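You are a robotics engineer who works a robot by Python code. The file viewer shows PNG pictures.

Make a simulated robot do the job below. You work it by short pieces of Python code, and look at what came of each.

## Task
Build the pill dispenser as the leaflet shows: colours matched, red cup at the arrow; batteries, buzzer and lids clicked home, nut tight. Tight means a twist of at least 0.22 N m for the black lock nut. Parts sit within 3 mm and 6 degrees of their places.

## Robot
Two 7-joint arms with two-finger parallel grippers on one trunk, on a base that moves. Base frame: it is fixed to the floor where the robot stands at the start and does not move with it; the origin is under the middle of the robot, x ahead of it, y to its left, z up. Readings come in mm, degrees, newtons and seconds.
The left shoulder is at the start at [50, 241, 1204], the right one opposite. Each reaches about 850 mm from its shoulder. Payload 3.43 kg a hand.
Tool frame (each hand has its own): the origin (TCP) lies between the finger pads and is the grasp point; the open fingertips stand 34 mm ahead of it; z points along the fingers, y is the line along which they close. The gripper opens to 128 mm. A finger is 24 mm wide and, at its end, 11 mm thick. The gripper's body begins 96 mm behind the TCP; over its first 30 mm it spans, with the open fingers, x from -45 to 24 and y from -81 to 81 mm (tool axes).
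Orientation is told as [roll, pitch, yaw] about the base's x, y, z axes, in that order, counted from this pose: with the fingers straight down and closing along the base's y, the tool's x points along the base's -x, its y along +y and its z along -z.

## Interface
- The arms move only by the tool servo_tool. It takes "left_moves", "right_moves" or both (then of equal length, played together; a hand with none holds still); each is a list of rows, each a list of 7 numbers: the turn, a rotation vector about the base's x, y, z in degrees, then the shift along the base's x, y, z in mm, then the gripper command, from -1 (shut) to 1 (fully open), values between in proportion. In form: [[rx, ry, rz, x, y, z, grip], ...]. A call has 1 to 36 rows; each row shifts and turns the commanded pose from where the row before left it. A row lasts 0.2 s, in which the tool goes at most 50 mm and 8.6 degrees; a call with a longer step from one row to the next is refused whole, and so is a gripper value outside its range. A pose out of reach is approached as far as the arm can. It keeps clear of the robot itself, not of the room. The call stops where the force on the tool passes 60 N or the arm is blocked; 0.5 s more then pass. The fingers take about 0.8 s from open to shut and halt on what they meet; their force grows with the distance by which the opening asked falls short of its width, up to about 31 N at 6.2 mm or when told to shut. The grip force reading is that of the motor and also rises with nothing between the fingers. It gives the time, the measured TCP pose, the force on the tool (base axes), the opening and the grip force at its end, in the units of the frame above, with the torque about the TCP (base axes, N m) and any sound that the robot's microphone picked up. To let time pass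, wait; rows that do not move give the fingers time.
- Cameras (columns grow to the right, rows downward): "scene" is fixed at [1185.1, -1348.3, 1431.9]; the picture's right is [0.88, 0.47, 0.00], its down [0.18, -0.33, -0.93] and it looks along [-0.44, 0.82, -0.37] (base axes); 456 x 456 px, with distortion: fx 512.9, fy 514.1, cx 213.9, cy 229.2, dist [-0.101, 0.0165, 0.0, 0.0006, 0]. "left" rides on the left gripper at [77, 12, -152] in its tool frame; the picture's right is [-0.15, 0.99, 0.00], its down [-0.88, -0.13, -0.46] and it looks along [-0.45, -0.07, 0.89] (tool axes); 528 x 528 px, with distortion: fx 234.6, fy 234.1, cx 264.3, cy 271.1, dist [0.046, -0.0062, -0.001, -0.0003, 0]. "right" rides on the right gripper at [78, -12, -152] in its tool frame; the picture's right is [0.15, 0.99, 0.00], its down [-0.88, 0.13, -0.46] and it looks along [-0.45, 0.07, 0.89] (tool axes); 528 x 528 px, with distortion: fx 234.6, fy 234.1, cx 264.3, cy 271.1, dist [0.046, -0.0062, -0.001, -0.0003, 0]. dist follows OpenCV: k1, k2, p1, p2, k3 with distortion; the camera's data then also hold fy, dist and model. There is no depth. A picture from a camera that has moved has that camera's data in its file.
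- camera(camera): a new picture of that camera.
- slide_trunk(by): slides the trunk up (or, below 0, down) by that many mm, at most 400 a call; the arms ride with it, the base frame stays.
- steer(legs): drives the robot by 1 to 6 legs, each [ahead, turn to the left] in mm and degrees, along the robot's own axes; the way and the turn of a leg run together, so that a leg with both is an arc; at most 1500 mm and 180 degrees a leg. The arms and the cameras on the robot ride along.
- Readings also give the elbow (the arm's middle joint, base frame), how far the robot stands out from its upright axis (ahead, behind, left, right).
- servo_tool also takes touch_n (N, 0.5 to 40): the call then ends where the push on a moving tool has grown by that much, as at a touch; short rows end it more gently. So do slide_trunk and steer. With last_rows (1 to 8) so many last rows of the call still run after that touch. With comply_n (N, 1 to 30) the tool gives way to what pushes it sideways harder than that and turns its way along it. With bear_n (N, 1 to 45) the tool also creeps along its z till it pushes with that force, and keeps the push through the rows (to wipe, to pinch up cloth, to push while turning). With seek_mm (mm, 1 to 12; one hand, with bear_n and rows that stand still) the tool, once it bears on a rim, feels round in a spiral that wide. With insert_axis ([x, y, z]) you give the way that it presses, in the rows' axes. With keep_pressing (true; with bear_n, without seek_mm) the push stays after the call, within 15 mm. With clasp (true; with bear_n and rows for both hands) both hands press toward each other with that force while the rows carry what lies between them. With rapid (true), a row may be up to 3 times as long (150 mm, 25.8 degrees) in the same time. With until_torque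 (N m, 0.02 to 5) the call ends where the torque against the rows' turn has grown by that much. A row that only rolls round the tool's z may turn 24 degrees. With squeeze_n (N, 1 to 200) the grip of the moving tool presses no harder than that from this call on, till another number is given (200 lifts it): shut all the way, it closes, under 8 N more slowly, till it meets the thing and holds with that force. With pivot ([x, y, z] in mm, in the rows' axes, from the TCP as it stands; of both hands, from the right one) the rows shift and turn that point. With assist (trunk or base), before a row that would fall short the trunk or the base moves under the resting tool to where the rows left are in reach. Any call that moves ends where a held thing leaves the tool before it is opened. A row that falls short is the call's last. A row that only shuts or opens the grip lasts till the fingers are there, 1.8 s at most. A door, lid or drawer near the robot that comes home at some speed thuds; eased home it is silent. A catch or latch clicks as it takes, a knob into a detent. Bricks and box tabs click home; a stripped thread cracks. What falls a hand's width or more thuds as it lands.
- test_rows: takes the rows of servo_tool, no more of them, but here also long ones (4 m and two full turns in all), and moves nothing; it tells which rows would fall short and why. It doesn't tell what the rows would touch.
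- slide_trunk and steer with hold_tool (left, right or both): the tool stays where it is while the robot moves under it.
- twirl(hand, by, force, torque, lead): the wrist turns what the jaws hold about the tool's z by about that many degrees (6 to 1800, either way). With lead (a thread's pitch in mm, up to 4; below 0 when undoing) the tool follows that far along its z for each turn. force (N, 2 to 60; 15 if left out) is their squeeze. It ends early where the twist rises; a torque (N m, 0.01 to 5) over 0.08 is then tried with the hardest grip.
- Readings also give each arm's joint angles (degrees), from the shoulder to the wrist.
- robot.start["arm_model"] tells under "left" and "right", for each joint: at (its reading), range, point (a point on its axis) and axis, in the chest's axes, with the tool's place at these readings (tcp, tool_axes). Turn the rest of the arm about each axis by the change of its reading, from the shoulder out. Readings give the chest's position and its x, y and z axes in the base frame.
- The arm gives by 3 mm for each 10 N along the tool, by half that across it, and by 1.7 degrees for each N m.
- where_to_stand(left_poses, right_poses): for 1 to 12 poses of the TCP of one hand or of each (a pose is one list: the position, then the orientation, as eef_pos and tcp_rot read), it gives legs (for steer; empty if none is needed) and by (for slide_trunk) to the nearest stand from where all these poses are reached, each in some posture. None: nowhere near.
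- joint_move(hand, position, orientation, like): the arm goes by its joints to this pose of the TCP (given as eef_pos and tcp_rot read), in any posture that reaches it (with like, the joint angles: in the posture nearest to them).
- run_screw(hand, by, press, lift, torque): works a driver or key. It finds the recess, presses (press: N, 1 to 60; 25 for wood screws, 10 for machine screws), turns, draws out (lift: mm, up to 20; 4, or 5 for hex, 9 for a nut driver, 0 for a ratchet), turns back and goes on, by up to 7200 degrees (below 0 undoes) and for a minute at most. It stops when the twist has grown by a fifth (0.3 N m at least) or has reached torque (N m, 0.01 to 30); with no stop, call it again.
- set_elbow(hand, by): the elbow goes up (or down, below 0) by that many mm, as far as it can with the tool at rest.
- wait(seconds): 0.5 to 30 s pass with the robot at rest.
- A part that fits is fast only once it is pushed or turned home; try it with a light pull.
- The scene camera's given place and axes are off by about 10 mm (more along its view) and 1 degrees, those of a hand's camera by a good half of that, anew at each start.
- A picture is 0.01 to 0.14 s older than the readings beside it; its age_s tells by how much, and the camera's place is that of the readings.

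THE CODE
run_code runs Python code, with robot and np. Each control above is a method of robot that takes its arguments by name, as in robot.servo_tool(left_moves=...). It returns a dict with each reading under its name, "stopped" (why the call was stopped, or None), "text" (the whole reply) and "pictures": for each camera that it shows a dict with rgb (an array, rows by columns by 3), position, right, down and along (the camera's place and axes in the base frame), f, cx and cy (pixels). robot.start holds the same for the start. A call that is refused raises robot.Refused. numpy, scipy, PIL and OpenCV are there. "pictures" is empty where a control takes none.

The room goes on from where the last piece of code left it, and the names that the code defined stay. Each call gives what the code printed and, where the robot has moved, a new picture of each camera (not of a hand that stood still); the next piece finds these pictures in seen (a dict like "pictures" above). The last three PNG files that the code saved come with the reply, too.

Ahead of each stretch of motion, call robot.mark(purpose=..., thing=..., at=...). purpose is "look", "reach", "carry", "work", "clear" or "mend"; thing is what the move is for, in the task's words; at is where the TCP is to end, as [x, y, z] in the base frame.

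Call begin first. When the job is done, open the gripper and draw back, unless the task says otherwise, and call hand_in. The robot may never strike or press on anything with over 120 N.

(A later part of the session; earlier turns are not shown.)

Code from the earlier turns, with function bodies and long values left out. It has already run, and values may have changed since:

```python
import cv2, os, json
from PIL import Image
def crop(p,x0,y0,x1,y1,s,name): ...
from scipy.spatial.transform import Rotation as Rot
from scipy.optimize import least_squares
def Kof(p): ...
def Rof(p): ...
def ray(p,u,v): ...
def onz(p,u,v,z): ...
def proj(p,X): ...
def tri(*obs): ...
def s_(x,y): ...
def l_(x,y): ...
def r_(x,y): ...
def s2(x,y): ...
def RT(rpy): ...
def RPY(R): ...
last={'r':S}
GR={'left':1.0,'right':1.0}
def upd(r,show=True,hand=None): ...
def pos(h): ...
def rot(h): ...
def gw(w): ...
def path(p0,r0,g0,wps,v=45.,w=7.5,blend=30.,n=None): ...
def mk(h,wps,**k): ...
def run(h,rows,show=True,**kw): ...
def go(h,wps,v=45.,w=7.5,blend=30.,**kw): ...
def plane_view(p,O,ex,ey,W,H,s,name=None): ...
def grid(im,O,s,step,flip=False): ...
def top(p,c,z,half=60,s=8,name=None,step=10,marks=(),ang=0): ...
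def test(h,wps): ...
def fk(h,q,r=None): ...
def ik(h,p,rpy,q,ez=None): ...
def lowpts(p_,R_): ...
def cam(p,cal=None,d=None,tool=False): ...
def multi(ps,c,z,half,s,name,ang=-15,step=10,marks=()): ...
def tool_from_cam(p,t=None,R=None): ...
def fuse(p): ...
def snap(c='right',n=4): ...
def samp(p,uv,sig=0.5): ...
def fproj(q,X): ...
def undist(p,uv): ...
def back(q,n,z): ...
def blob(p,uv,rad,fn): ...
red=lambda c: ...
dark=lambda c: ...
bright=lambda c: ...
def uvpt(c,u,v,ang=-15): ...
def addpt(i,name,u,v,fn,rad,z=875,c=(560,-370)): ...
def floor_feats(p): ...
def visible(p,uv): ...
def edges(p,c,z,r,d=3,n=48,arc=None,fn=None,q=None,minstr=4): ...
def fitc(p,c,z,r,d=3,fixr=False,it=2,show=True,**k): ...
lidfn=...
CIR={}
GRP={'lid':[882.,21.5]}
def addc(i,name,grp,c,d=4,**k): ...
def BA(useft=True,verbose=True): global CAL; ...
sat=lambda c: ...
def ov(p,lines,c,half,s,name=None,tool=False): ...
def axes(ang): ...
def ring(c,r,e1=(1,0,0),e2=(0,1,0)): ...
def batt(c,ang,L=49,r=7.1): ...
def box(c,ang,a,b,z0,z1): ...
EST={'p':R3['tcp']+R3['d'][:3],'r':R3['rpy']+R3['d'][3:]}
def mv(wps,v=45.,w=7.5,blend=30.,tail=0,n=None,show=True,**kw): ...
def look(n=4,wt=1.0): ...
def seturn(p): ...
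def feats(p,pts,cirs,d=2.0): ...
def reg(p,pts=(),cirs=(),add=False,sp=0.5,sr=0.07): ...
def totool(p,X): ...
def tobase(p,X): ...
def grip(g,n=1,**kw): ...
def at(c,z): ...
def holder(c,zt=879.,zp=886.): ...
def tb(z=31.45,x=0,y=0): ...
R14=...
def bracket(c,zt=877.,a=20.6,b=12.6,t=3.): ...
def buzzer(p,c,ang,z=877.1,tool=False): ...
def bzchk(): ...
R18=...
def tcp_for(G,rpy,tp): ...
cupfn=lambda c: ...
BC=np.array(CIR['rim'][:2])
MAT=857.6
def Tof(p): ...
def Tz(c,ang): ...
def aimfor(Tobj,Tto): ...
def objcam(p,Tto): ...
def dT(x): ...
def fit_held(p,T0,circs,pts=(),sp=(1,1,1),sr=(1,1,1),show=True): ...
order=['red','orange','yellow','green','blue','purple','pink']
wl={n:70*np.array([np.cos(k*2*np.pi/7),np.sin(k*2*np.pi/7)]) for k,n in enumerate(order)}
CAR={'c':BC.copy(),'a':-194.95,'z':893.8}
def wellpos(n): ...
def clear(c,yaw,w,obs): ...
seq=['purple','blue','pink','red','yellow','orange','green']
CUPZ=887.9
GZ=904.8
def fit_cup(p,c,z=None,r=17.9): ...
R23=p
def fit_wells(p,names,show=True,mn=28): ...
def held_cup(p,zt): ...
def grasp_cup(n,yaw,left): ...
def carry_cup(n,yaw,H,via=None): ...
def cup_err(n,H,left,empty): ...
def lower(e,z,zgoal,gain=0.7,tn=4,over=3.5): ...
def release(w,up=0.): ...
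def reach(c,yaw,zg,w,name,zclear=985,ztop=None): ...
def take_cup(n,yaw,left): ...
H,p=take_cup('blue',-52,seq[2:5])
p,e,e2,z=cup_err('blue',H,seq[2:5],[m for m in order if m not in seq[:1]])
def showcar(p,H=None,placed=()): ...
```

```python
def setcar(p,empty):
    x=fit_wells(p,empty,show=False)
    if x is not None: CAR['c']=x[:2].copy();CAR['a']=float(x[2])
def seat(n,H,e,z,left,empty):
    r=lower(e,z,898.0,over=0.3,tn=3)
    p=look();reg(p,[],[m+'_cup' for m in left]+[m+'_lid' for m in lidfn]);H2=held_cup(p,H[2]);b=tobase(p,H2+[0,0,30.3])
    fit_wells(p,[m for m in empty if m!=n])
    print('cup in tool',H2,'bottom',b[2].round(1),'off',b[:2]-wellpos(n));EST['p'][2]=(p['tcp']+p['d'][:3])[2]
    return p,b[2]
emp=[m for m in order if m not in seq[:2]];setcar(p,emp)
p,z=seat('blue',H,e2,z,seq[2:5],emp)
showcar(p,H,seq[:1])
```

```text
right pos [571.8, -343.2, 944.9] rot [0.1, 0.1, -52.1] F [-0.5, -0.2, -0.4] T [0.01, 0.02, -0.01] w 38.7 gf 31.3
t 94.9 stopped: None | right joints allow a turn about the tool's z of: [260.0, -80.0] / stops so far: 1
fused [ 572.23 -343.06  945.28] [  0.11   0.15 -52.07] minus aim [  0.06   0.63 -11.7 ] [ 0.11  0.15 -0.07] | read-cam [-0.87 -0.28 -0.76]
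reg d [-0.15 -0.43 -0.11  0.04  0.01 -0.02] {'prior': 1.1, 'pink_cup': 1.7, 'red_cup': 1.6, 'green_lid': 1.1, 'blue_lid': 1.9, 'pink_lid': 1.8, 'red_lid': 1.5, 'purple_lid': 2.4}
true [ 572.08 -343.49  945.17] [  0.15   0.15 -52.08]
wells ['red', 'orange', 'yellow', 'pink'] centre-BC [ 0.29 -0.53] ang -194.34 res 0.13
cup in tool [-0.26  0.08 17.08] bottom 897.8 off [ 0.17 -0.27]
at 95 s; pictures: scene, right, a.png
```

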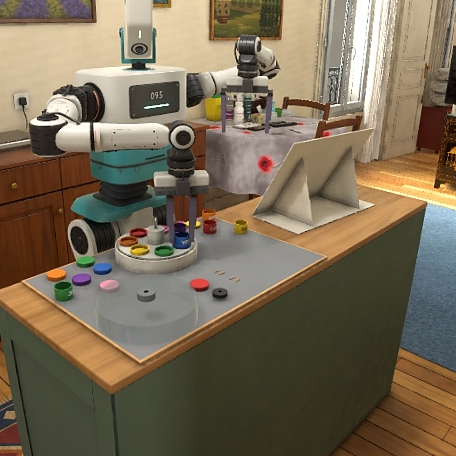

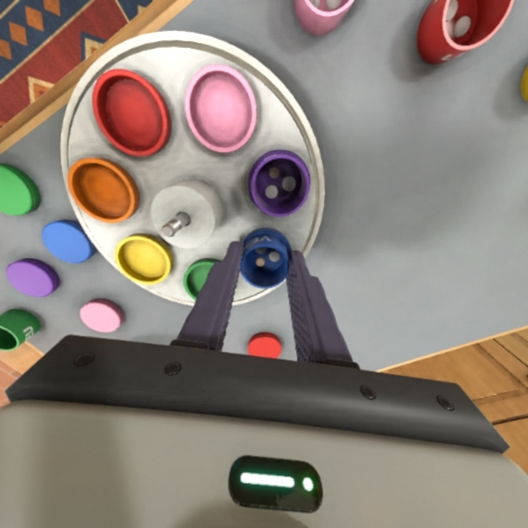

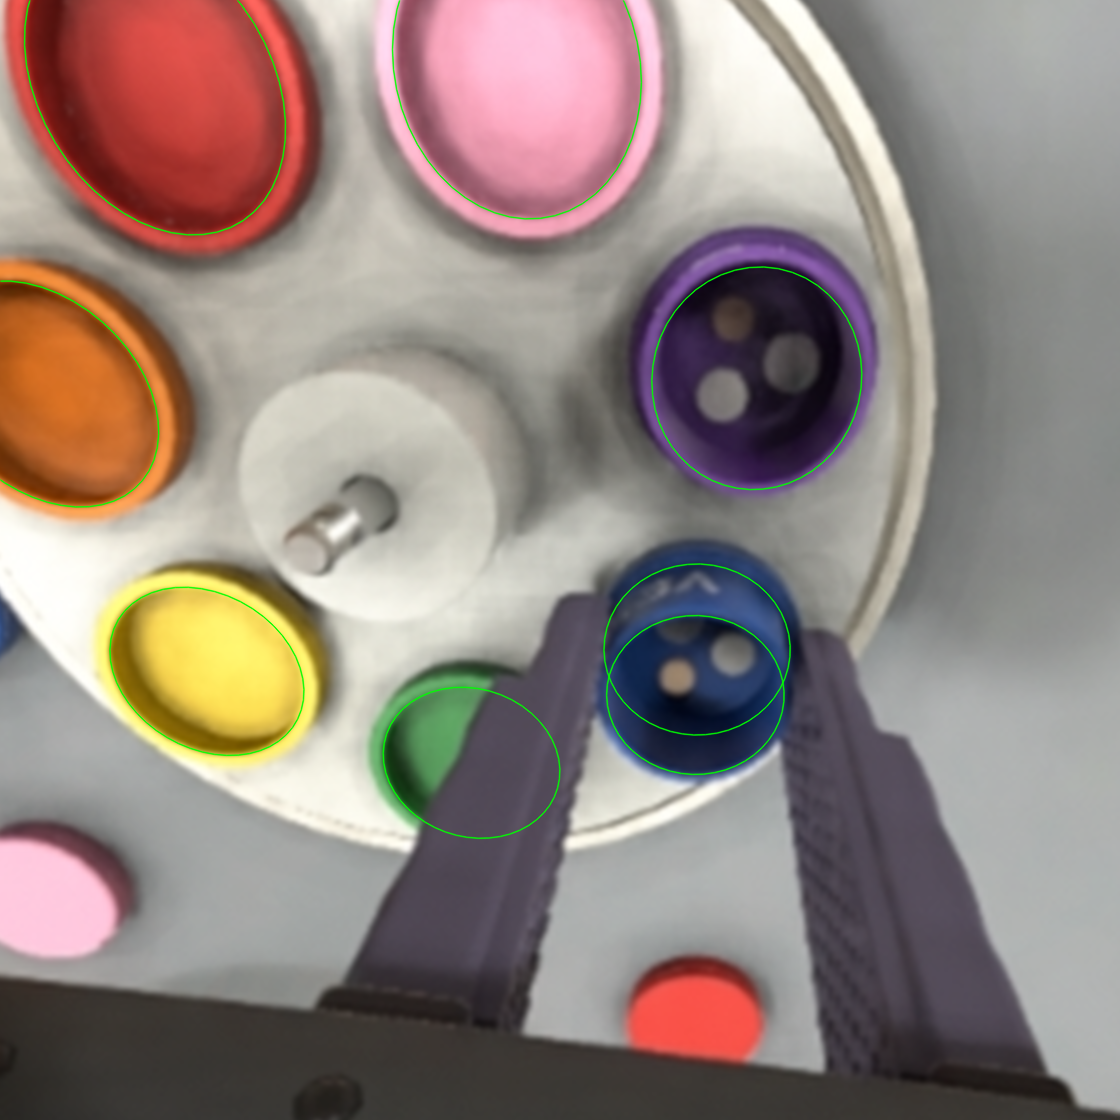

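```python
def do_cup(prev,n,yaw,yaw2=None):
    i=seq.index(n);left=seq[i+1:];emp=[m for m in order if m not in seq[:i+1]]
    robot.mark(purpose='clear',thing=prev+' cup',at=at(wellpos(prev),985).tolist())
    release(49)
    H,p=take_cup(n,yaw,left)
    assert 36<last['r']['right_grip_width']<41 and np.hypot(*H[:2])<3
    carry_cup(n,yaw2 or yaw,H)
    p,e,e2,z=cup_err(n,H,left,emp);return H,p,e,e2,z,left,emp
H,p,e,e2,z,left,emp=do_cup('blue','pink',-50)
if np.hypot(*e2)<1.5 and np.hypot(*(e-e2))<1:
    setcar(p,emp);p,z=seat('pink',H,e2,z,left,emp)
showcar(p,H,seq[:2])
```

```text
right pos [571.8, -343.2, 944.8] rot [0.1, 0.1, -52.1] F [-1.5, -0.2, 0.4] T [0.0, 0.01, -0.04] w 48.7 gf 0.0
t 95.7 stopped: None | right joints allow a turn about the tool's z of: [260.0, -80.0] / stops so far: 1
right pos [470.5, -195.7, 903.7] rot [0.1, 0.2, -50.1] F [0.2, -0.2, -0.5] T [0.03, 0.02, 0.01] w 48.7 gf 0.0
t 98.6 stopped: None | right joints allow a turn about the tool's z of: [230.0, -120.0] / stops so far: 1
right pos [470.5, -195.6, 903.8] rot [0.1, 0.2, -50.1] F [-0.3, -0.4, 0.4] T [-0.03, 0.01, -0.03] w 38.7 gf 31.0
t 99.4 stopped: None | right joints allow a turn about the tool's z of: [230.0, -120.0] / stops so far: 1
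fused [ 470.44 -196.26  904.51] [  0.1    0.17 -50.08] minus aim [-0.01 -0.7  -0.29] [ 0.1   0.17 -0.08] | read-cam [ 0.12  1.32 -1.42]
reg d [-0.94  0.27  0.25 -0.06 -0.05  0.02] {'prior': 2.3, 'red_cup': 3.5, 'yellow_cup': 1.2, 'orange_cup': 6.0, 'rim': 2.0, 'yellow_lid': 2.7}
true [ 469.5  -195.98  904.76] [  0.05   0.13 -50.06]
cup in tool [ 0.15 -0.09 16.86]
right pos [474.5, -293.5, 956.4] rot [0.1, 0.2, -50.1] F [0.2, 0.4, -0.7] T [-0.04, 0.04, 0.0] w 38.7 gf 31.5
t 101.9 stopped: None | right joints allow a turn about the tool's z of: [240.0, -100.0] / stops so far: 1
fused [ 475.62 -293.04  955.89] [  0.11   0.16 -50.08] minus aim [ 0.85  0.5  -0.88] [ 0.11  0.16 -0.08] | read-cam [-2.25 -0.92  1.03]
reg d [-0.66 -0.14 -0.41 -0.03  0.01 -0.02] {'prior': 1.7, 'red_cup': 2.4, 'yellow_cup': 0.6, 'orange_cup': 4.7, 'green_lid': 1.7, 'blue_lid': 2.0, 'orange_lid': 1.9, 'purple_lid': 2.2, 'yellow_lid': 2.1}
true [ 474.97 -293.18  955.47] [  0.08   0.16 -50.1 ]
cup in tool [ 0.2  -0.06 16.86] bottom z 908.3 off map [0.17 0.54] off seen wells [0.17 0.54]
right pos [473.8, -294.3, 945.4] rot [0.1, 0.2, -50.1] F [0.1, -0.7, 0.2] T [0.02, 0.01, 0.0] w 38.7 gf 30.3
t 103.4 stopped: None | right joints allow a turn about the tool's z of: [240.0, -100.0] / stops so far: 1
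fused [ 474.35 -293.85  945.68] [  0.15   0.2  -50.05] minus aim [ -0.3    0.06 -11.08] [ 0.15  0.2  -0.05] | read-cam [-1.11 -0.89 -0.57]
reg d [-0.31  0.04 -0.13 -0.    0.02 -0.02] {'prior': 0.8, 'red_cup': 1.0, 'green_lid': 1.5, 'blue_lid': 2.3, 'orange_lid': 1.9, 'yellow_lid': 2.3}
true [ 474.05 -293.82  945.56] [  0.14   0.22 -50.07]
cup in tool [ 0.19 -0.08 16.86] bottom 898.4 off [-0.77 -0.04]
at 103 s; pictures: scene, right, a.png
```

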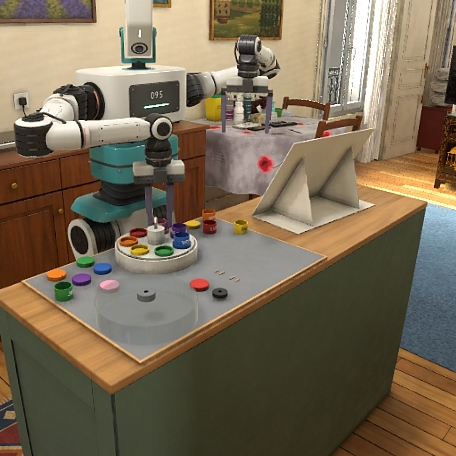

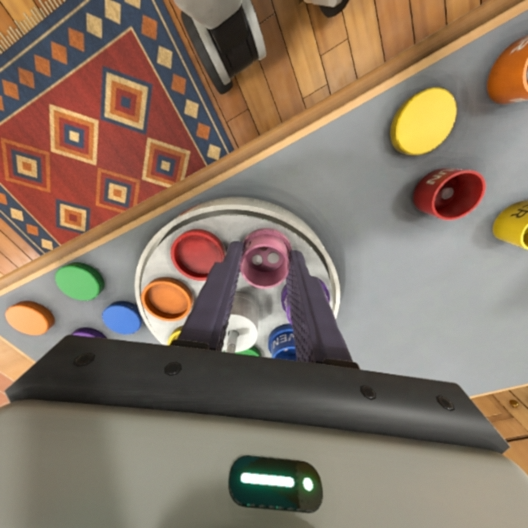

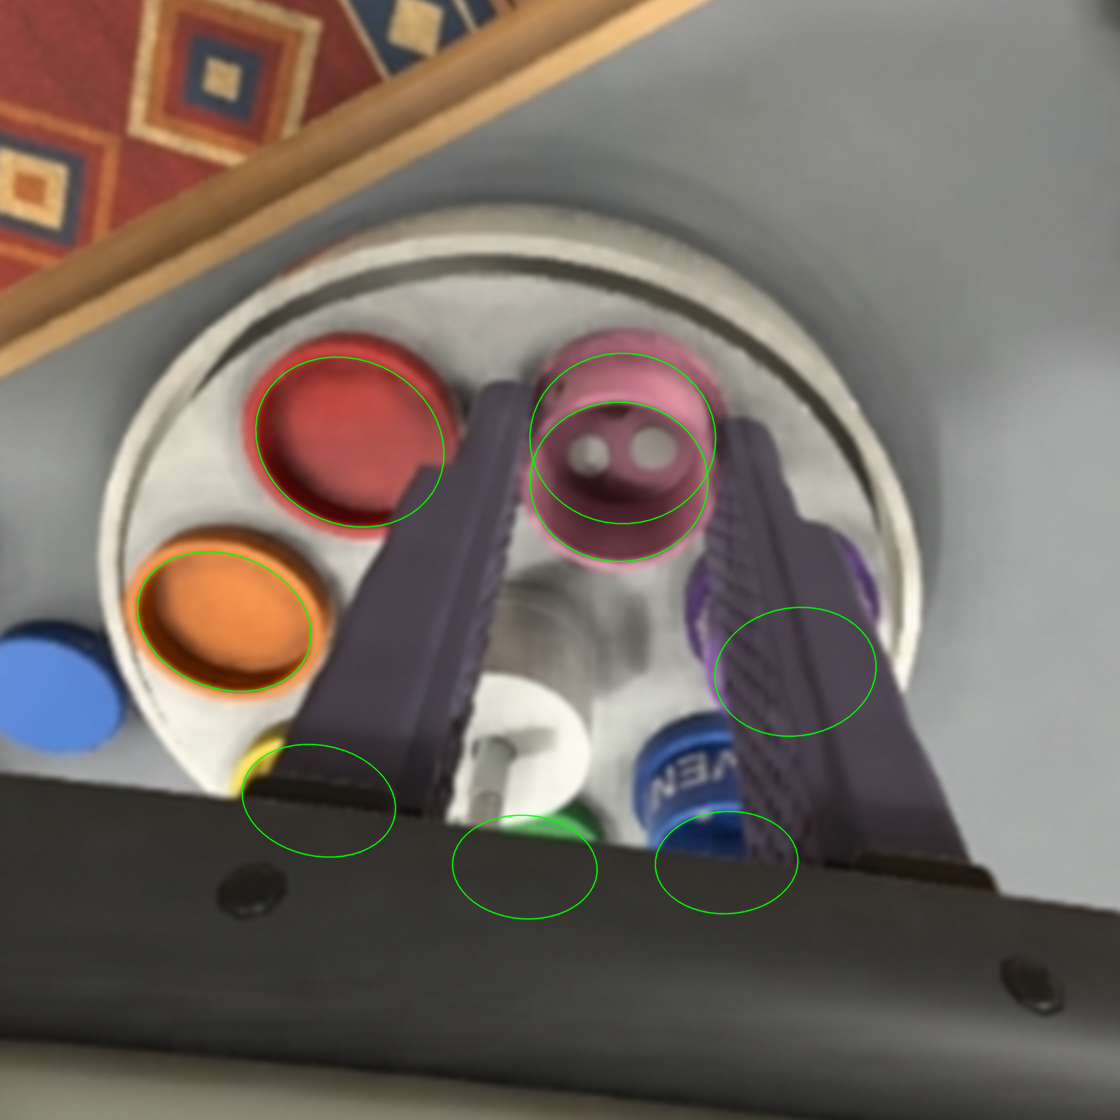

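```python
def visible(p,uv):
    ok=(uv.min(1)>2)&(uv[:,0]<525)&(uv[:,1]<328+ (uv[:,0]-65)*0.115)
    q=cam(p,tool=True);w=p.get('w',128)/2;m=np.zeros((528,528),np.uint8)
    for sg in(-1,1):
        for z0,z1,t in ((34.5,-8,11.3),(-8,-96,16.5)):
            pts=[[x,sg*(w+y),z] for x in(-12,12) for z in(z0,z1) for y in(0.3,t)]
            cv2.fillConvexPoly(m,cv2.convexHull(fproj(q,np.array(pts,float)).round().astype(np.int32)),1)
    m=cv2.dilate(m,np.ones((p.get('dil',7),)*2,np.uint8));u=np.clip(uv.round().astype(int),0,527)
    return ok&(m[u[:,1],u[:,0]]==0)
fit_wells(p,emp)
ORANGE0=CIR['orange_cup'][:2]
_reg=reg
SKIP={'orange_cup'}
def reg(p,pts=(),cirs=(),**k): return _reg(p,pts,[c for c in cirs if c not in SKIP],**k)
i=seq.index('red');left=seq[i+1:];emp=[m for m in order if m not in seq[:i+1]]
robot.mark(purpose='clear',thing='pink cup',at=at(wellpos('pink'),985).tolist())
release(49)
H,p=take_cup('red',-75,left)
f=fitc(p,ORANGE0,CUPZ,17.9,5,fn=cupfn,fixr=True,it=3);R24=p
assert 36<last['r']['right_grip_width']<41 and np.hypot(*H[:2])<3
carry_cup('red',-90,H)
p,e,e2,z=cup_err('red',H,left,emp)
if np.hypot(*e2)<1.5 and np.hypot(*(e-e2))<1:
    setcar(p,emp);p,z=seat('red',H,e2,z,left,emp)
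showcar(p,H,seq[:3])
ov(R24,[ring(at(f[0],CUPZ),17.9)],at(f[0],CUPZ),80,5,'b.png');
```

```text
wells ['red', 'orange'] centre-BC [ 0.43 -0.45] ang -194.21 res 0.04
right pos [473.8, -294.2, 945.4] rot [0.1, 0.2, -50.1] F [-0.7, -0.1, 0.3] T [0.02, 0.0, 0.02] w 48.5 gf 0.2
t 104.2 stopped: None | right joints allow a turn about the tool's z of: [240.0, -100.0] / stops so far: 1
right pos [544.8, -140.7, 905.5] rot [0.2, 0.2, -75.0] F [-0.3, -0.6, 0.1] T [0.02, 0.0, -0.02] w 48.5 gf 0.0
t 106.9 stopped: None | right joints allow a turn about the tool's z of: [210.0, -130.0] / stops so far: 1
right pos [544.8, -140.8, 905.4] rot [0.2, 0.2, -75.1] F [-0.9, -0.3, -0.5] T [-0.02, -0.04, -0.01] w 38.2 gf 30.9
t 108.0 stopped: None | right joints allow a turn about the tool's z of: [210.0, -130.0] / stops so far: 1
fused [ 544.61 -140.92  905.72] [  0.13   0.23 -75.09] minus aim [-0.28 -0.16  0.92] [ 0.13  0.23 -0.09] | read-cam [ 0.37  0.24 -0.65]
reg d [-0.09  0.38 -0.66  0.01 -0.01 -0.05] {'prior': 1.7, 'yellow_cup': 1.4, 'yellow_lid': 2.2}
true [ 544.52 -140.54  905.06] [  0.14   0.23 -75.13]
cup in tool [-0.26  0.07 17.16]
c [499.72 -62.55] r 17.90 n 48 med 0.10
right pos [435.0, -339.9, 957.1] rot [0.0, 0.0, -90.0] F [0.7, 1.0, 0.0] T [-0.01, 0.02, 0.0] w 38.2 gf 30.7
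t 111.3 stopped: None | right joints allow a turn about the tool's z of: [210.0, -130.0] / stops so far: 1
fused [ 435.77 -340.47  957.67] [  0.03  -0.05 -90.  ] minus aim [ 0.16 -0.63  0.61] [ 0.03 -0.05 -0.  ] | read-cam [-1.53  1.14 -1.14]
reg d [ 0.04 -0.21 -0.46  0.01  0.05 -0.02] {'prior': 1.3, 'blue_lid': 2.2, 'red_lid': 2.0}
true [ 435.8  -340.68  957.21] [  0.04   0.   -90.02]
wells ['orange', 'green'] centre-BC [ 0.47 -0.25] ang -194.37 res 0.09
cup in tool [-0.16  0.01 17.16] bottom z 909.7 off map [ 0.13 -0.76] off seen wells [-0.09 -1.43]
right pos [435.5, -337.5, 945.0] rot [0.0, 0.0, -90.0] F [0.4, -0.5, 0.8] T [0.03, -0.03, 0.02] w 38.2 gf 30.8
t 112.9 stopped: None | right joints allow a turn about the tool's z of: [210.0, -130.0] / stops so far: 1
fused [ 435.15 -337.74  945.45] [  0.03   0.   -89.98] minus aim [ -0.51   1.1  -11.61] [0.03 0.   0.02] | read-cam [ 0.7   0.48 -0.9 ]
reg d [-0.02 -0.47 -0.29  0.01  0.04 -0.03] {'prior': 1.4, 'blue_lid': 2.8, 'red_lid': 2.1}
true [ 435.13 -338.21  945.16] [  0.03   0.05 -90.02]
wells ['orange', 'green'] centre-BC [ 0.71 -0.39] ang -194.61 res 0.30
cup in tool [-0.14 -0.   17.16] bottom 897.7 off [-0.77  1.1 ]
at 113 s; pictures: scene, right, a.png, b.png
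```

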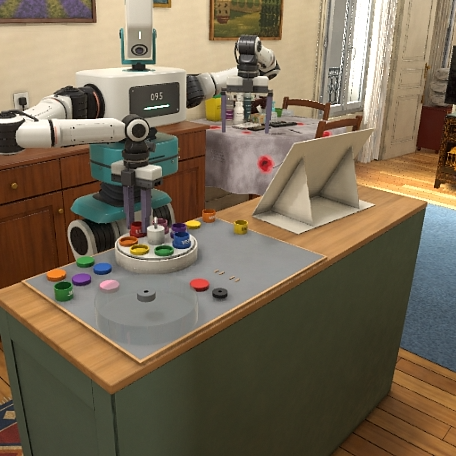

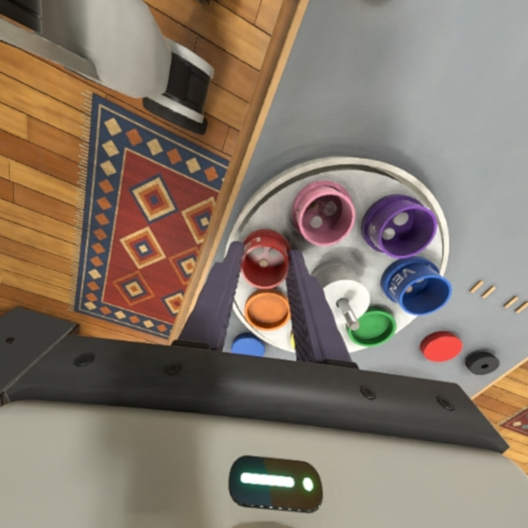

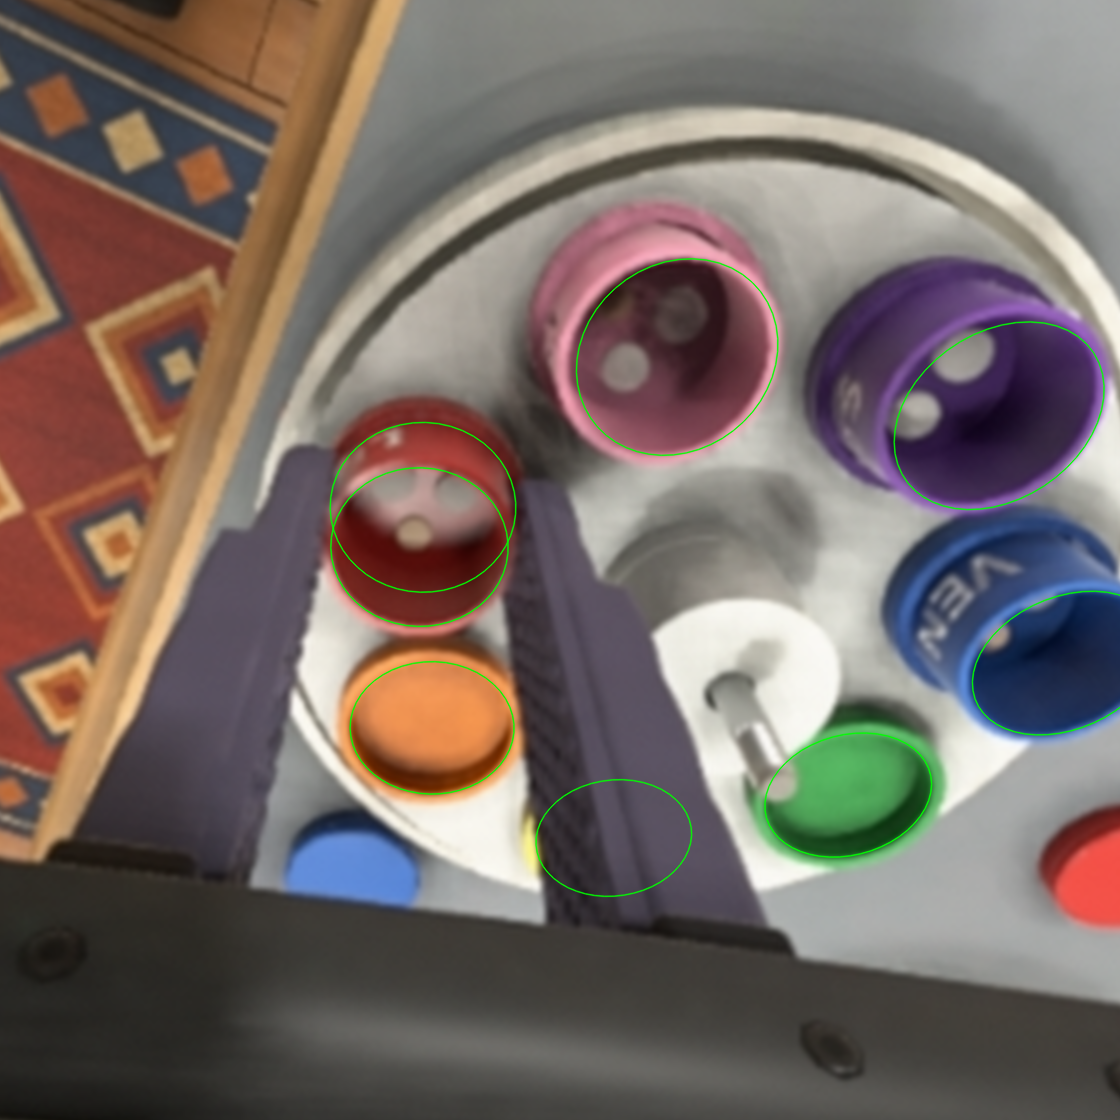

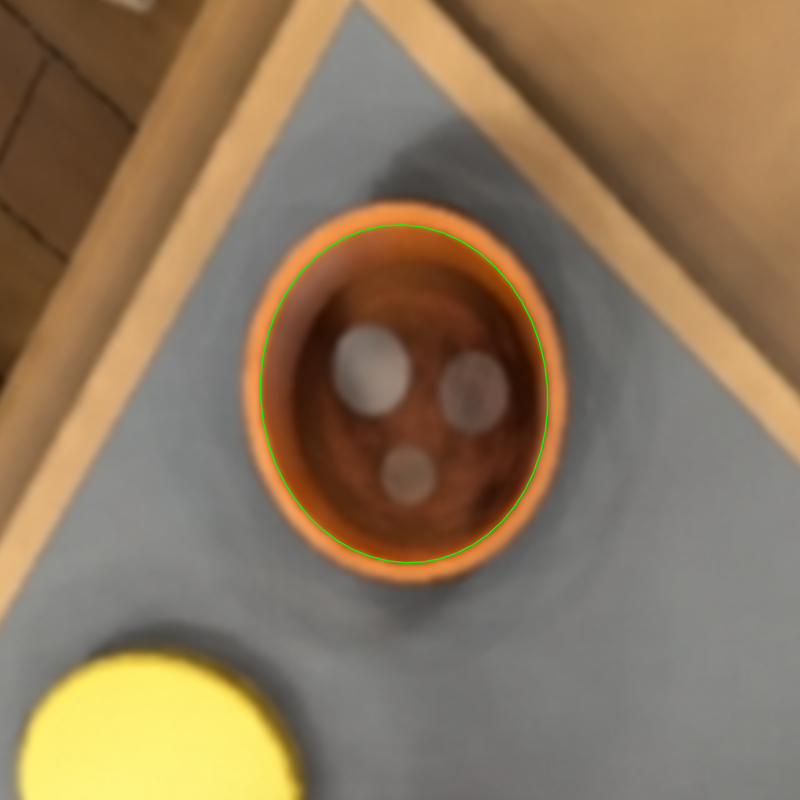

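```python
CIR['orange_cup'][:2]=[499.72,-62.55];SKIP=set()
H,p,e,e2,z,left,emp=do_cup('red','yellow',-75)
if np.hypot(*e2)<1.5 and np.hypot(*(e-e2))<1:
    setcar(p,emp);p,z=seat('yellow',H,e2,z,left,emp)
showcar(p,H,seq[:4])
```

```text
right pos [435.5, -337.5, 945.1] rot [0.0, 0.0, -90.1] F [-1.1, 0.0, 0.2] T [0.0, 0.0, 0.02] w 49.0 gf 0.0
t 113.7 stopped: None | right joints allow a turn about the tool's z of: [210.0, -130.0] / stops so far: 1
right pos [621.3, -96.3, 904.8] rot [0.4, 0.4, -75.1] F [-0.4, 0.8, 0.0] T [-0.04, -0.03, 0.01] w 49.0 gf 0.0
t 117.4 stopped: None | right joints allow a turn about the tool's z of: [220.0, -120.0] / stops so far: 1
right pos [621.8, -96.2, 904.7] rot [-0.2, 0.3, -75.0] F [0.1, -0.4, -0.9] T [-0.02, -0.01, 0.03] w 37.7 gf 30.7
t 118.3 stopped: None | right joints allow a turn about the tool's z of: [220.0, -120.0] / stops so far: 1
fused [622.   -96.07 904.87] [ -0.18   0.27 -75.02] minus aim [-0.88 -0.15  0.07] [-0.18  0.27 -0.02] | read-cam [-0.39 -0.27 -0.33]
reg d [-0.17  0.07 -0.66  0.02 -0.04 -0.02] {'prior': 1.5, 'orange_cup': 1.3, 'yellow_lid': 1.8}
true [621.82 -96.   904.21] [ -0.16   0.24 -75.04]
cup in tool [ 0.09 -0.05 16.31]
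right pos [500.6, -425.8, 956.6] rot [0.0, 0.1, -75.1] F [0.2, 0.2, 0.7] T [-0.04, 0.01, 0.01] w 37.7 gf 30.9
t 122.6 stopped: None | right joints allow a turn about the tool's z of: [240.0, -90.0] / stops so far: 1
fused [ 500.62 -426.19  956.72] [ -0.     0.18 -75.06] minus aim [-1.3   0.68  0.52] [-0.    0.18 -0.06] | read-cam [-0.03  0.77 -0.24]
reg d [ 0.72 -0.4  -0.68  0.03 -0.04 -0.  ] {'prior': 2.3, 'orange_cup': 19.6, 'green_lid': 2.3, 'blue_lid': 2.0, 'pink_lid': 1.2, 'red_lid': 1.9, 'orange_lid': 2.0, 'purple_lid': 2.3}
true [ 501.33 -426.59  956.04] [  0.03   0.14 -75.06]
wells ['orange', 'green'] centre-BC [-0.05 -0.32] ang -194.25 res 0.04
cup in tool [ 0.11  0.01 16.31] bottom z 909.4 off map [-0.54  0.48] off seen wells [-0.16  0.55]
right pos [502.9, -426.0, 943.8] rot [0.0, 0.1, -75.1] F [-0.2, -0.2, 0.0] T [0.01, 0.02, -0.04] w 37.7 gf 31.0
t 124.1 stopped: None | right joints allow a turn about the tool's z of: [240.0, -90.0] / stops so far: 1
fused [ 503.02 -426.46  944.58] [  0.07   0.15 -75.06] minus aim [  0.99   0.79 -11.63] [ 0.07  0.15 -0.06] | read-cam [-0.23  0.93 -1.55]
reg d [-1.16 -0.39  0.43  0.01  0.06 -0.02] {'prior': 2.7, 'green_lid': 2.3, 'blue_lid': 2.1, 'pink_lid': 1.9, 'red_lid': 1.9, 'orange_lid': 1.9, 'purple_lid': 2.9}
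true [ 501.86 -426.85  945.01] [  0.08   0.21 -75.08]
wells ['orange', 'green'] centre-BC [ 0.08 -0.38] ang -194.25 res 0.03
cup in tool [ 0.11 -0.01 16.31] bottom 898.4 off [0.33 0.26]
at 124 s; pictures: scene, right, a.png
```

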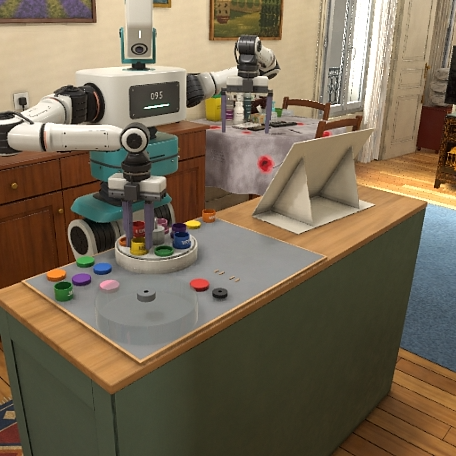

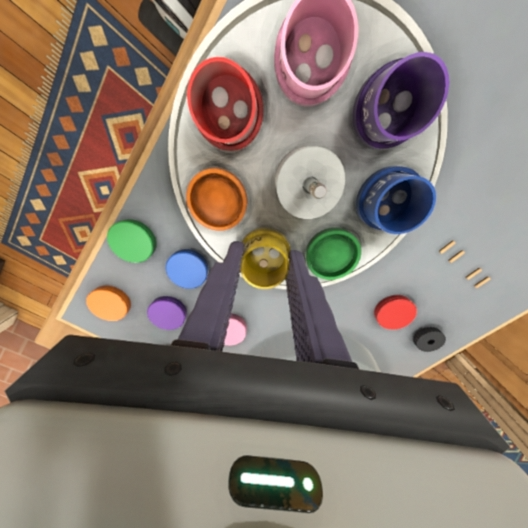

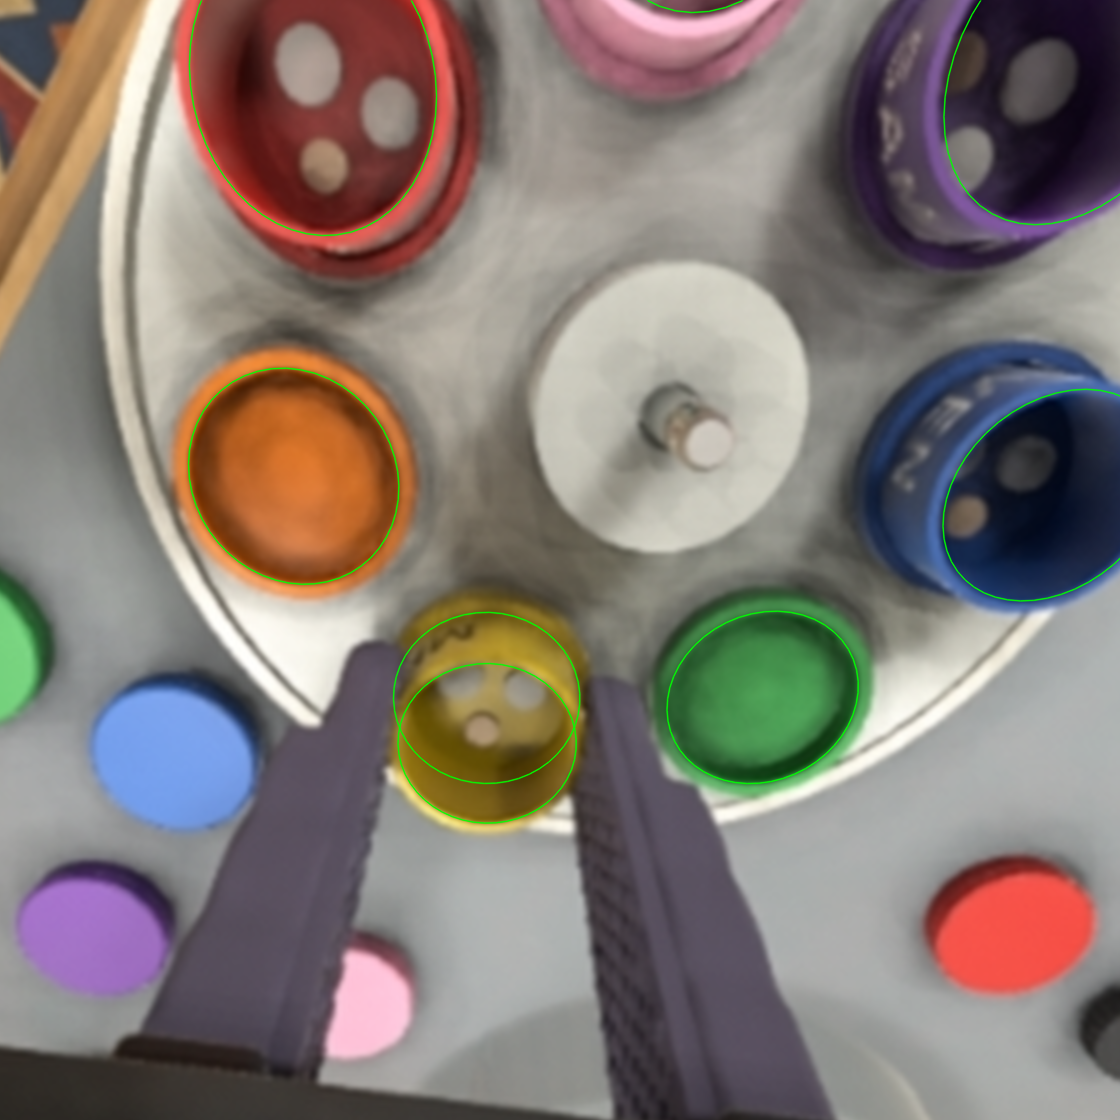

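```python
def fproj(q,X):
    c=(np.atleast_2d(X)-q['position'])@Rof(q).T
    zz=np.maximum(c[:,2],1e-3);x=c[:,0]/zz;y=c[:,1]/zz;r2=np.minimum(x*x+y*y,4.);k1,k2,p1,p2,k3=q['dist'];f=1+k1*r2+k2*r2*r2
    x=np.clip(x,-20,20);y=np.clip(y,-20,20)
    return np.stack([q['f']*(x*f+2*p1*x*y+p2*(r2+2*x*x))+q['cx'],q['fy']*(y*f+p1*(r2+2*y*y)+2*p2*x*y)+q['cy']],1)
RY=p
test('right',[(at(wellpos('yellow'),1012),[0,0,-75]),([499.7,-62.6,1012],[0,0,-70]),([499.7,-62.6,905],[0,0,-70])])
H,p,e,e2,z,left,emp=do_cup('yellow','orange',-70)
if np.hypot(*e2)<1.5 and np.hypot(*(e-e2))<1:
    setcar(p,emp);p,z=seat('orange',H,e2,z,left,emp)
showcar(p,H,seq[:5])
```

```text
([499.7, -62.6, 905], [0, 0, -70]) every row is in reach
right pos [502.9, -425.9, 943.8] rot [0.0, 0.1, -75.1] F [0.7, -1.2, -0.3] T [0.01, 0.02, 0.0] w 48.8 gf 0.0
t 124.9 stopped: None | right joints allow a turn about the tool's z of: [240.0, -90.0] / stops so far: 1
right pos [500.7, -62.9, 904.3] rot [0.2, 0.2, -70.2] F [0.1, 0.8, -0.4] T [-0.06, 0.0, -0.02] w 48.8 gf 0.0
t 129.0 stopped: None | right joints allow a turn about the tool's z of: [210.0, -140.0] / stops so far: 1
right pos [500.4, -61.7, 905.2] rot [0.1, 0.2, -70.2] F [0.0, 0.3, 0.0] T [-0.02, 0.01, 0.03] w 37.2 gf 30.7
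t 130.0 stopped: None | right joints allow a turn about the tool's z of: [210.0, -140.0] / stops so far: 1
fused [500.69 -62.08 905.48] [  0.13   0.16 -70.17] minus aim [0.97 0.47 0.68] [ 0.13  0.16 -0.17] | read-cam [-0.58  0.75 -0.57]
reg d [0. 0. 0. 0. 0. 0.] {'prior': 0.0}
true [500.69 -62.08 905.48] [  0.13   0.16 -70.17]
cup in tool [ 0.36 -0.1  17.58]
right pos [448.9, -398.9, 956.7] rot [0.1, 0.2, -70.2] F [-0.3, 0.2, -0.1] T [0.04, 0.01, -0.02] w 37.2 gf 30.9
t 134.4 stopped: None | right joints allow a turn about the tool's z of: [240.0, -100.0] / stops so far: 1
fused [ 448.95 -398.63  957.55] [  0.16   0.26 -70.22] minus aim [1.34 0.85 0.07] [ 0.16  0.26 -0.22] | read-cam [-0.1  -0.53 -1.7 ]
reg d [-0.32 -0.15 -0.55  0.01  0.05 -0.01] {'prior': 1.5, 'green_lid': 1.8, 'pink_lid': 1.9, 'red_lid': 2.4, 'orange_lid': 1.6}
true [ 448.63 -398.78  957.01] [  0.17   0.31 -70.22]
wells ['green'] centre-BC [ 0.43 -0.65] ang -194.25 res 0.00
cup in tool [ 0.34 -0.03 17.58] bottom z 909.1 off map [1.1  0.97] off seen wells [0.62 1.3 ]
right pos [448.6, -400.1, 944.9] rot [0.1, 0.2, -70.2] F [0.5, 1.1, -0.3] T [-0.03, 0.0, 0.03] w 37.2 gf 30.6
t 136.1 stopped: None | right joints allow a turn about the tool's z of: [240.0, -100.0] / stops so far: 1
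fused [ 448.23 -401.1   945.2 ] [  0.11   0.14 -70.19] minus aim [  1.05  -0.71 -12.28] [ 0.11  0.14 -0.19] | read-cam [ 0.74  2.01 -0.61]
reg d [-0.52  0.52  0.09  0.01  0.01 -0.03] {'prior': 1.6, 'green_lid': 2.4, 'pink_lid': 1.0, 'red_lid': 2.0, 'orange_lid': 1.2}
true [ 447.71 -400.59  945.3 ] [  0.12   0.15 -70.22]
wells ['green'] centre-BC [ 0.25 -0.59] ang -194.25 res 0.00
cup in tool [ 0.31 -0.02 17.58] bottom 897.4 off [-0.25 -0.65]
at 136 s; pictures: scene, right, a.png
```

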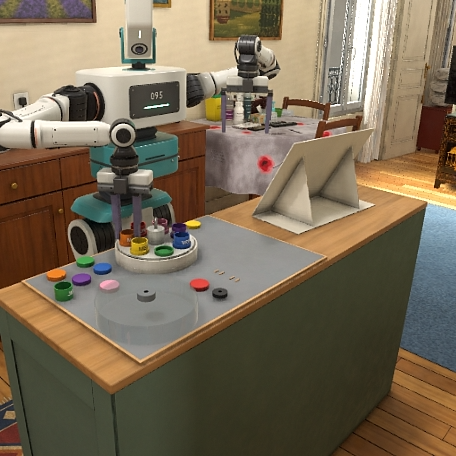

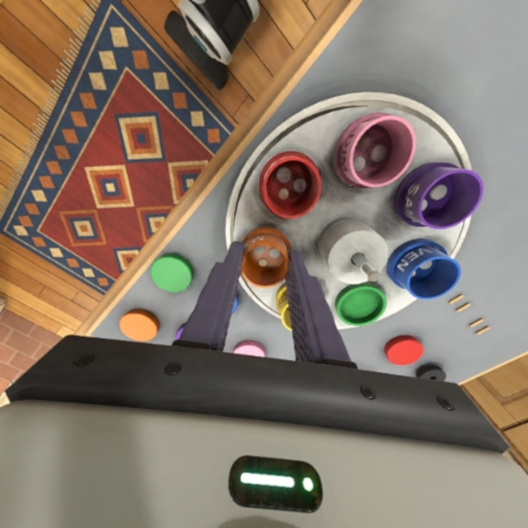

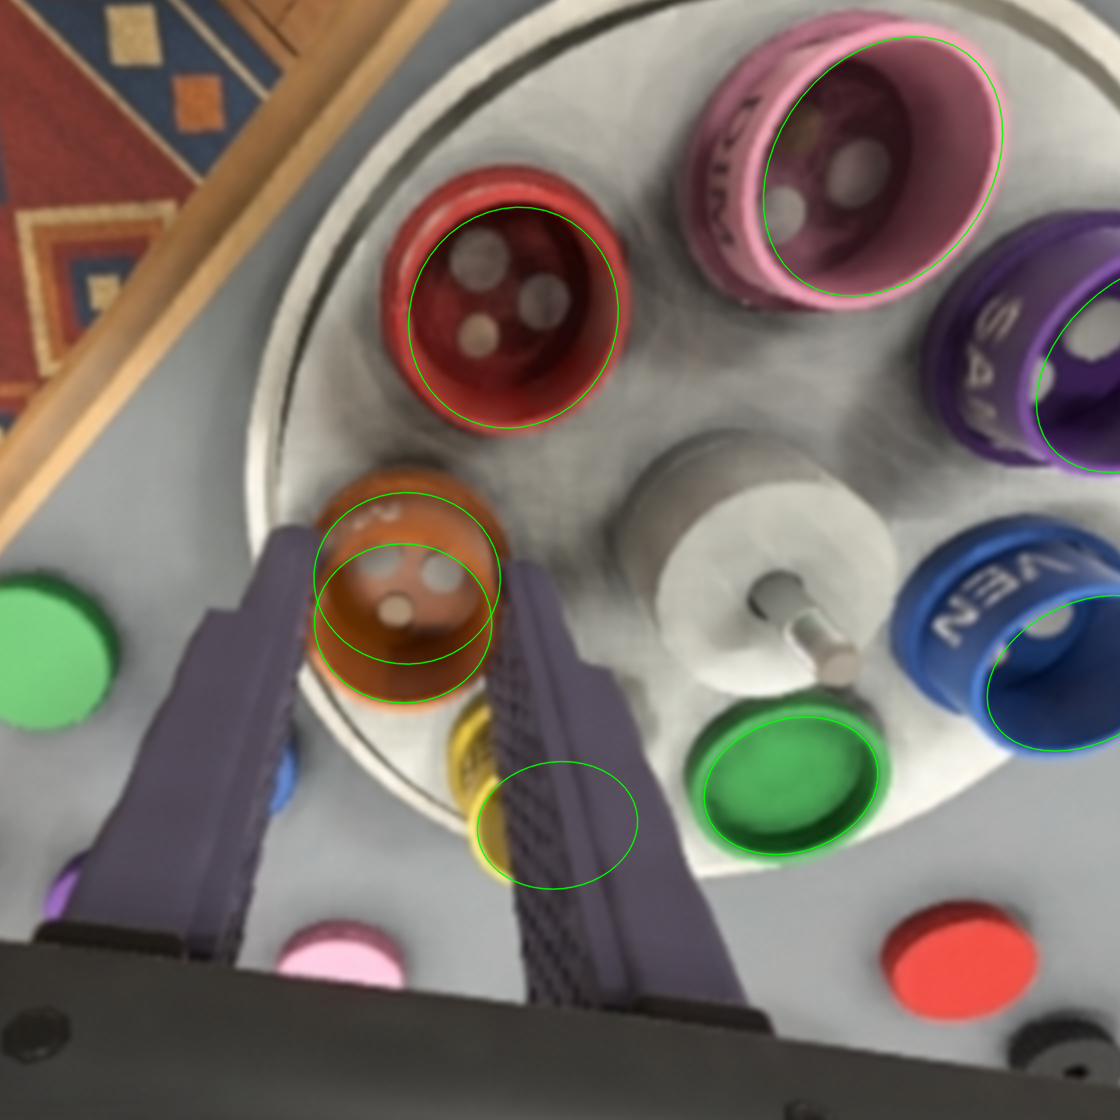

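```python
print(last['r']['right_joint angles'],last['r']['right_elbow'],last['r']['chest position'])
test('right',[(at(wellpos('orange'),985),[0,0,-70]),([447,-640,985],[0,0,-100]),([447,-640,905],[0,0,-100]),([447,-640,985],[0,0,-100]),(at(wellpos('green'),985),[0,0,-110]),([365,-577,985],[0,0,-100]),([365,-577,893],[0,0,-100]),([365,-577,985],[0,0,-100]),([447,-400,985],[0,0,-60]),([683,-447,893],[0,0,-100])])
H,p,e,e2,z,left,emp=do_cup('orange','green',-100,-112)
print(last['r']['right_joint angles'],last['r']['right_elbow'])
CUPTOP=928.3
def fit_placed(p,names,show=True,mn=25):
    out={}
    for m in names:
        f=fitc(p,PC.get(m,wellpos(m)),CUPTOP,17.9,2.2,fn=cupfn,fixr=True,show=False)
        if f and len(f[2])>=mn: out[m]=f[0]
    if show: print({m:(v-wellpos(m)).round(2).tolist() for m,v in out.items()})
    return out
PC={};fit_placed(p,seq[:6])
showcar(p,H,seq[:6])
```

```text
[79.7, 71.9, -83.1, 124.1, -94.1, 89.2, -71.3] [201.4, -571.3, 1184.7] [163.9, -19.4, 1203.7]
([683, -447, 893], [0, 0, -100]) every row is in reach
right pos [448.6, -400.1, 944.8] rot [0.1, 0.2, -70.2] F [-1.0, -0.4, -0.2] T [0.01, 0.0, -0.02] w 49.4 gf 0.1
t 136.6 stopped: None | right joints allow a turn about the tool's z of: [240.0, -100.0] / stops so far: 1
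right pos [447.9, -639.9, 904.1] rot [0.2, 0.2, -100.0] F [0.8, -0.4, -0.3] T [-0.02, -0.02, -0.01] w 49.4 gf 0.0
t 139.7 stopped: None | right joints allow a turn about the tool's z of: [260.0, -80.0] / stops so far: 1
right pos [447.9, -639.8, 904.1] rot [0.2, 0.2, -100.0] F [-0.1, 0.2, -0.4] T [-0.06, -0.01, -0.02] w 37.9 gf 30.9
t 140.8 stopped: None | right joints allow a turn about the tool's z of: [260.0, -80.0] / stops so far: 1
fused [ 448.86 -640.34  904.76] [  0.2    0.22 -99.97] minus aim [ 1.64 -0.37 -0.04] [0.2  0.22 0.03] | read-cam [-1.93  1.09 -1.31]
reg d [-1.26  0.92  0.27  0.04  0.02 -0.  ] {'prior': 3.2, 'green_lid': 1.9, 'blue_lid': 2.0, 'pink_lid': 2.3, 'orange_lid': 1.9, 'purple_lid': 2.6}
true [ 447.6  -639.42  905.03] [  0.24   0.23 -99.98]
cup in tool [-1.09 -0.03 17.12]
right pos [558.2, -401.2, 956.6] rot [0.0, 0.2, -112.3] F [0.0, 1.2, -0.2] T [0.04, -0.01, 0.0] w 37.9 gf 31.4
t 144.7 stopped: None | right joints allow a turn about the tool's z of: [200.0, -130.0] / stops so far: 1
fused [ 558.34 -401.57  956.39] [   0.03    0.22 -112.28] minus aim [ 0.6  -0.39 -0.63] [ 0.03  0.22 -0.28] | read-cam [-0.28  0.73  0.41]
reg d [ 0.21 -0.02  0.35 -0.02 -0.02 -0.01] {'prior': 0.9, 'green_lid': 2.8, 'blue_lid': 1.9, 'pink_lid': 1.9, 'red_lid': 1.5}
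true [ 558.55 -401.59  956.74] [   0.01    0.2  -112.29]
cup in tool [-0.92  0.   17.12] bottom z 909.3 off map [ 1.   -0.12] off seen wells [ 1.   -0.12]
[85.5, 54.1, -85.4, 99.7, -92.3, 91.1, -35.7] [292.4, -544.1, 1188.8]
{'purple': [-0.76, 0.49], 'blue': [-0.09, -0.32], 'pink': [-0.27, -0.46], 'red': [-0.08, 0.92], 'orange': [0.03, -0.06]}
at 145 s; pictures: scene, right, a.png
```

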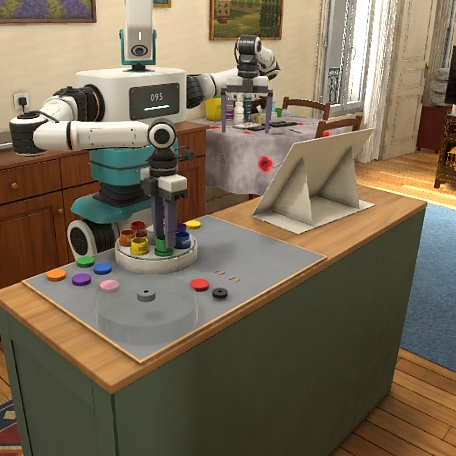

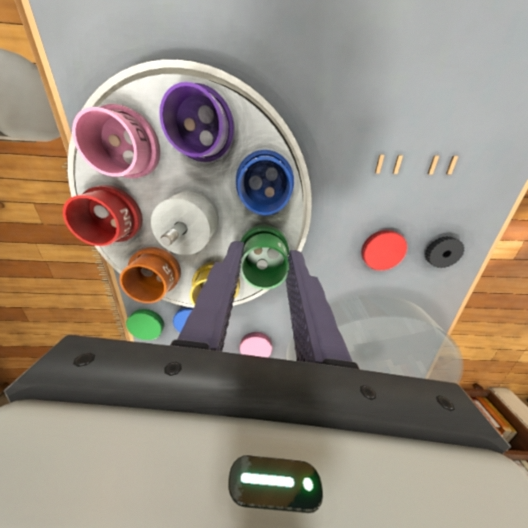

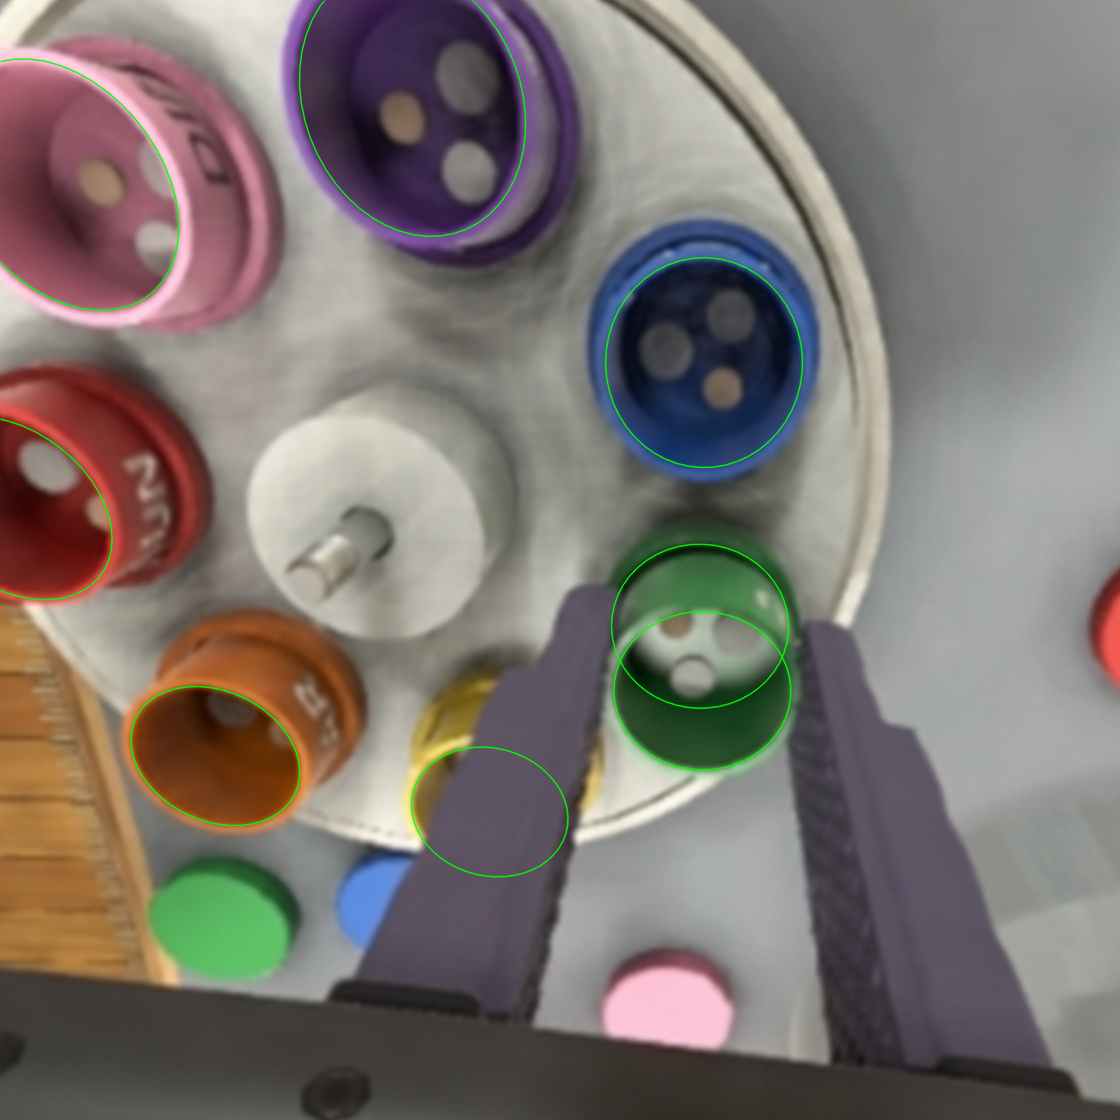

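```python
RG=p
p,z=seat('green',H,e2,z,[],[])
fit_placed(p,seq[:6]);RG2=p
LIDTOP=GRP['lid'][0];print(GRP['lid'])
def lidm(c,z0,z1,r=22.2): return [ring(at(c,z0),r),ring(at(c,z1),r)]
Image.fromarray(np.hstack([ov(R14,lidm(CIR['red_lid'],MAT,LIDTOP),at(CIR['red_lid'],862),36,10),ov(R18,lidm(CIR['pink_lid'],MAT,LIDTOP),at(CIR['pink_lid'],862),36,10)])).save('a.png')
```

```text
right pos [557.9, -399.5, 945.5] rot [0.0, 0.2, -112.3] F [0.8, -0.4, -1.2] T [0.01, 0.01, -0.01] w 37.9 gf 31.4
t 146.2 stopped: None | right joints allow a turn about the tool's z of: [210.0, -130.0] / stops so far: 1
fused [ 558.1  -400.45  945.32] [   0.04    0.28 -112.26] minus aim [  1.06   0.65 -11.7 ] [ 0.04  0.28 -0.26] | read-cam [-0.4   1.89  0.36]
reg d [-1.16 -0.7   0.29 -0.05  0.04 -0.06] {'prior': 3.0, 'green_lid': 2.4, 'blue_lid': 2.2, 'pink_lid': 2.0, 'red_lid': 1.8}
true [ 556.94 -401.14  945.61] [  -0.01    0.31 -112.32]
cup in tool [-0.96  0.02 17.12] bottom 898.2 off [-0.63  0.3 ]
{'purple': [-0.55, 0.63], 'blue': [0.07, -0.26], 'pink': [-0.16, -0.23], 'red': [-0.09, 1.18], 'orange': [-0.04, 0.07]}
[np.float64(867.6673606210502), np.float64(22.303408180440584)]
at 146 s; pictures: scene, right, a.png
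```

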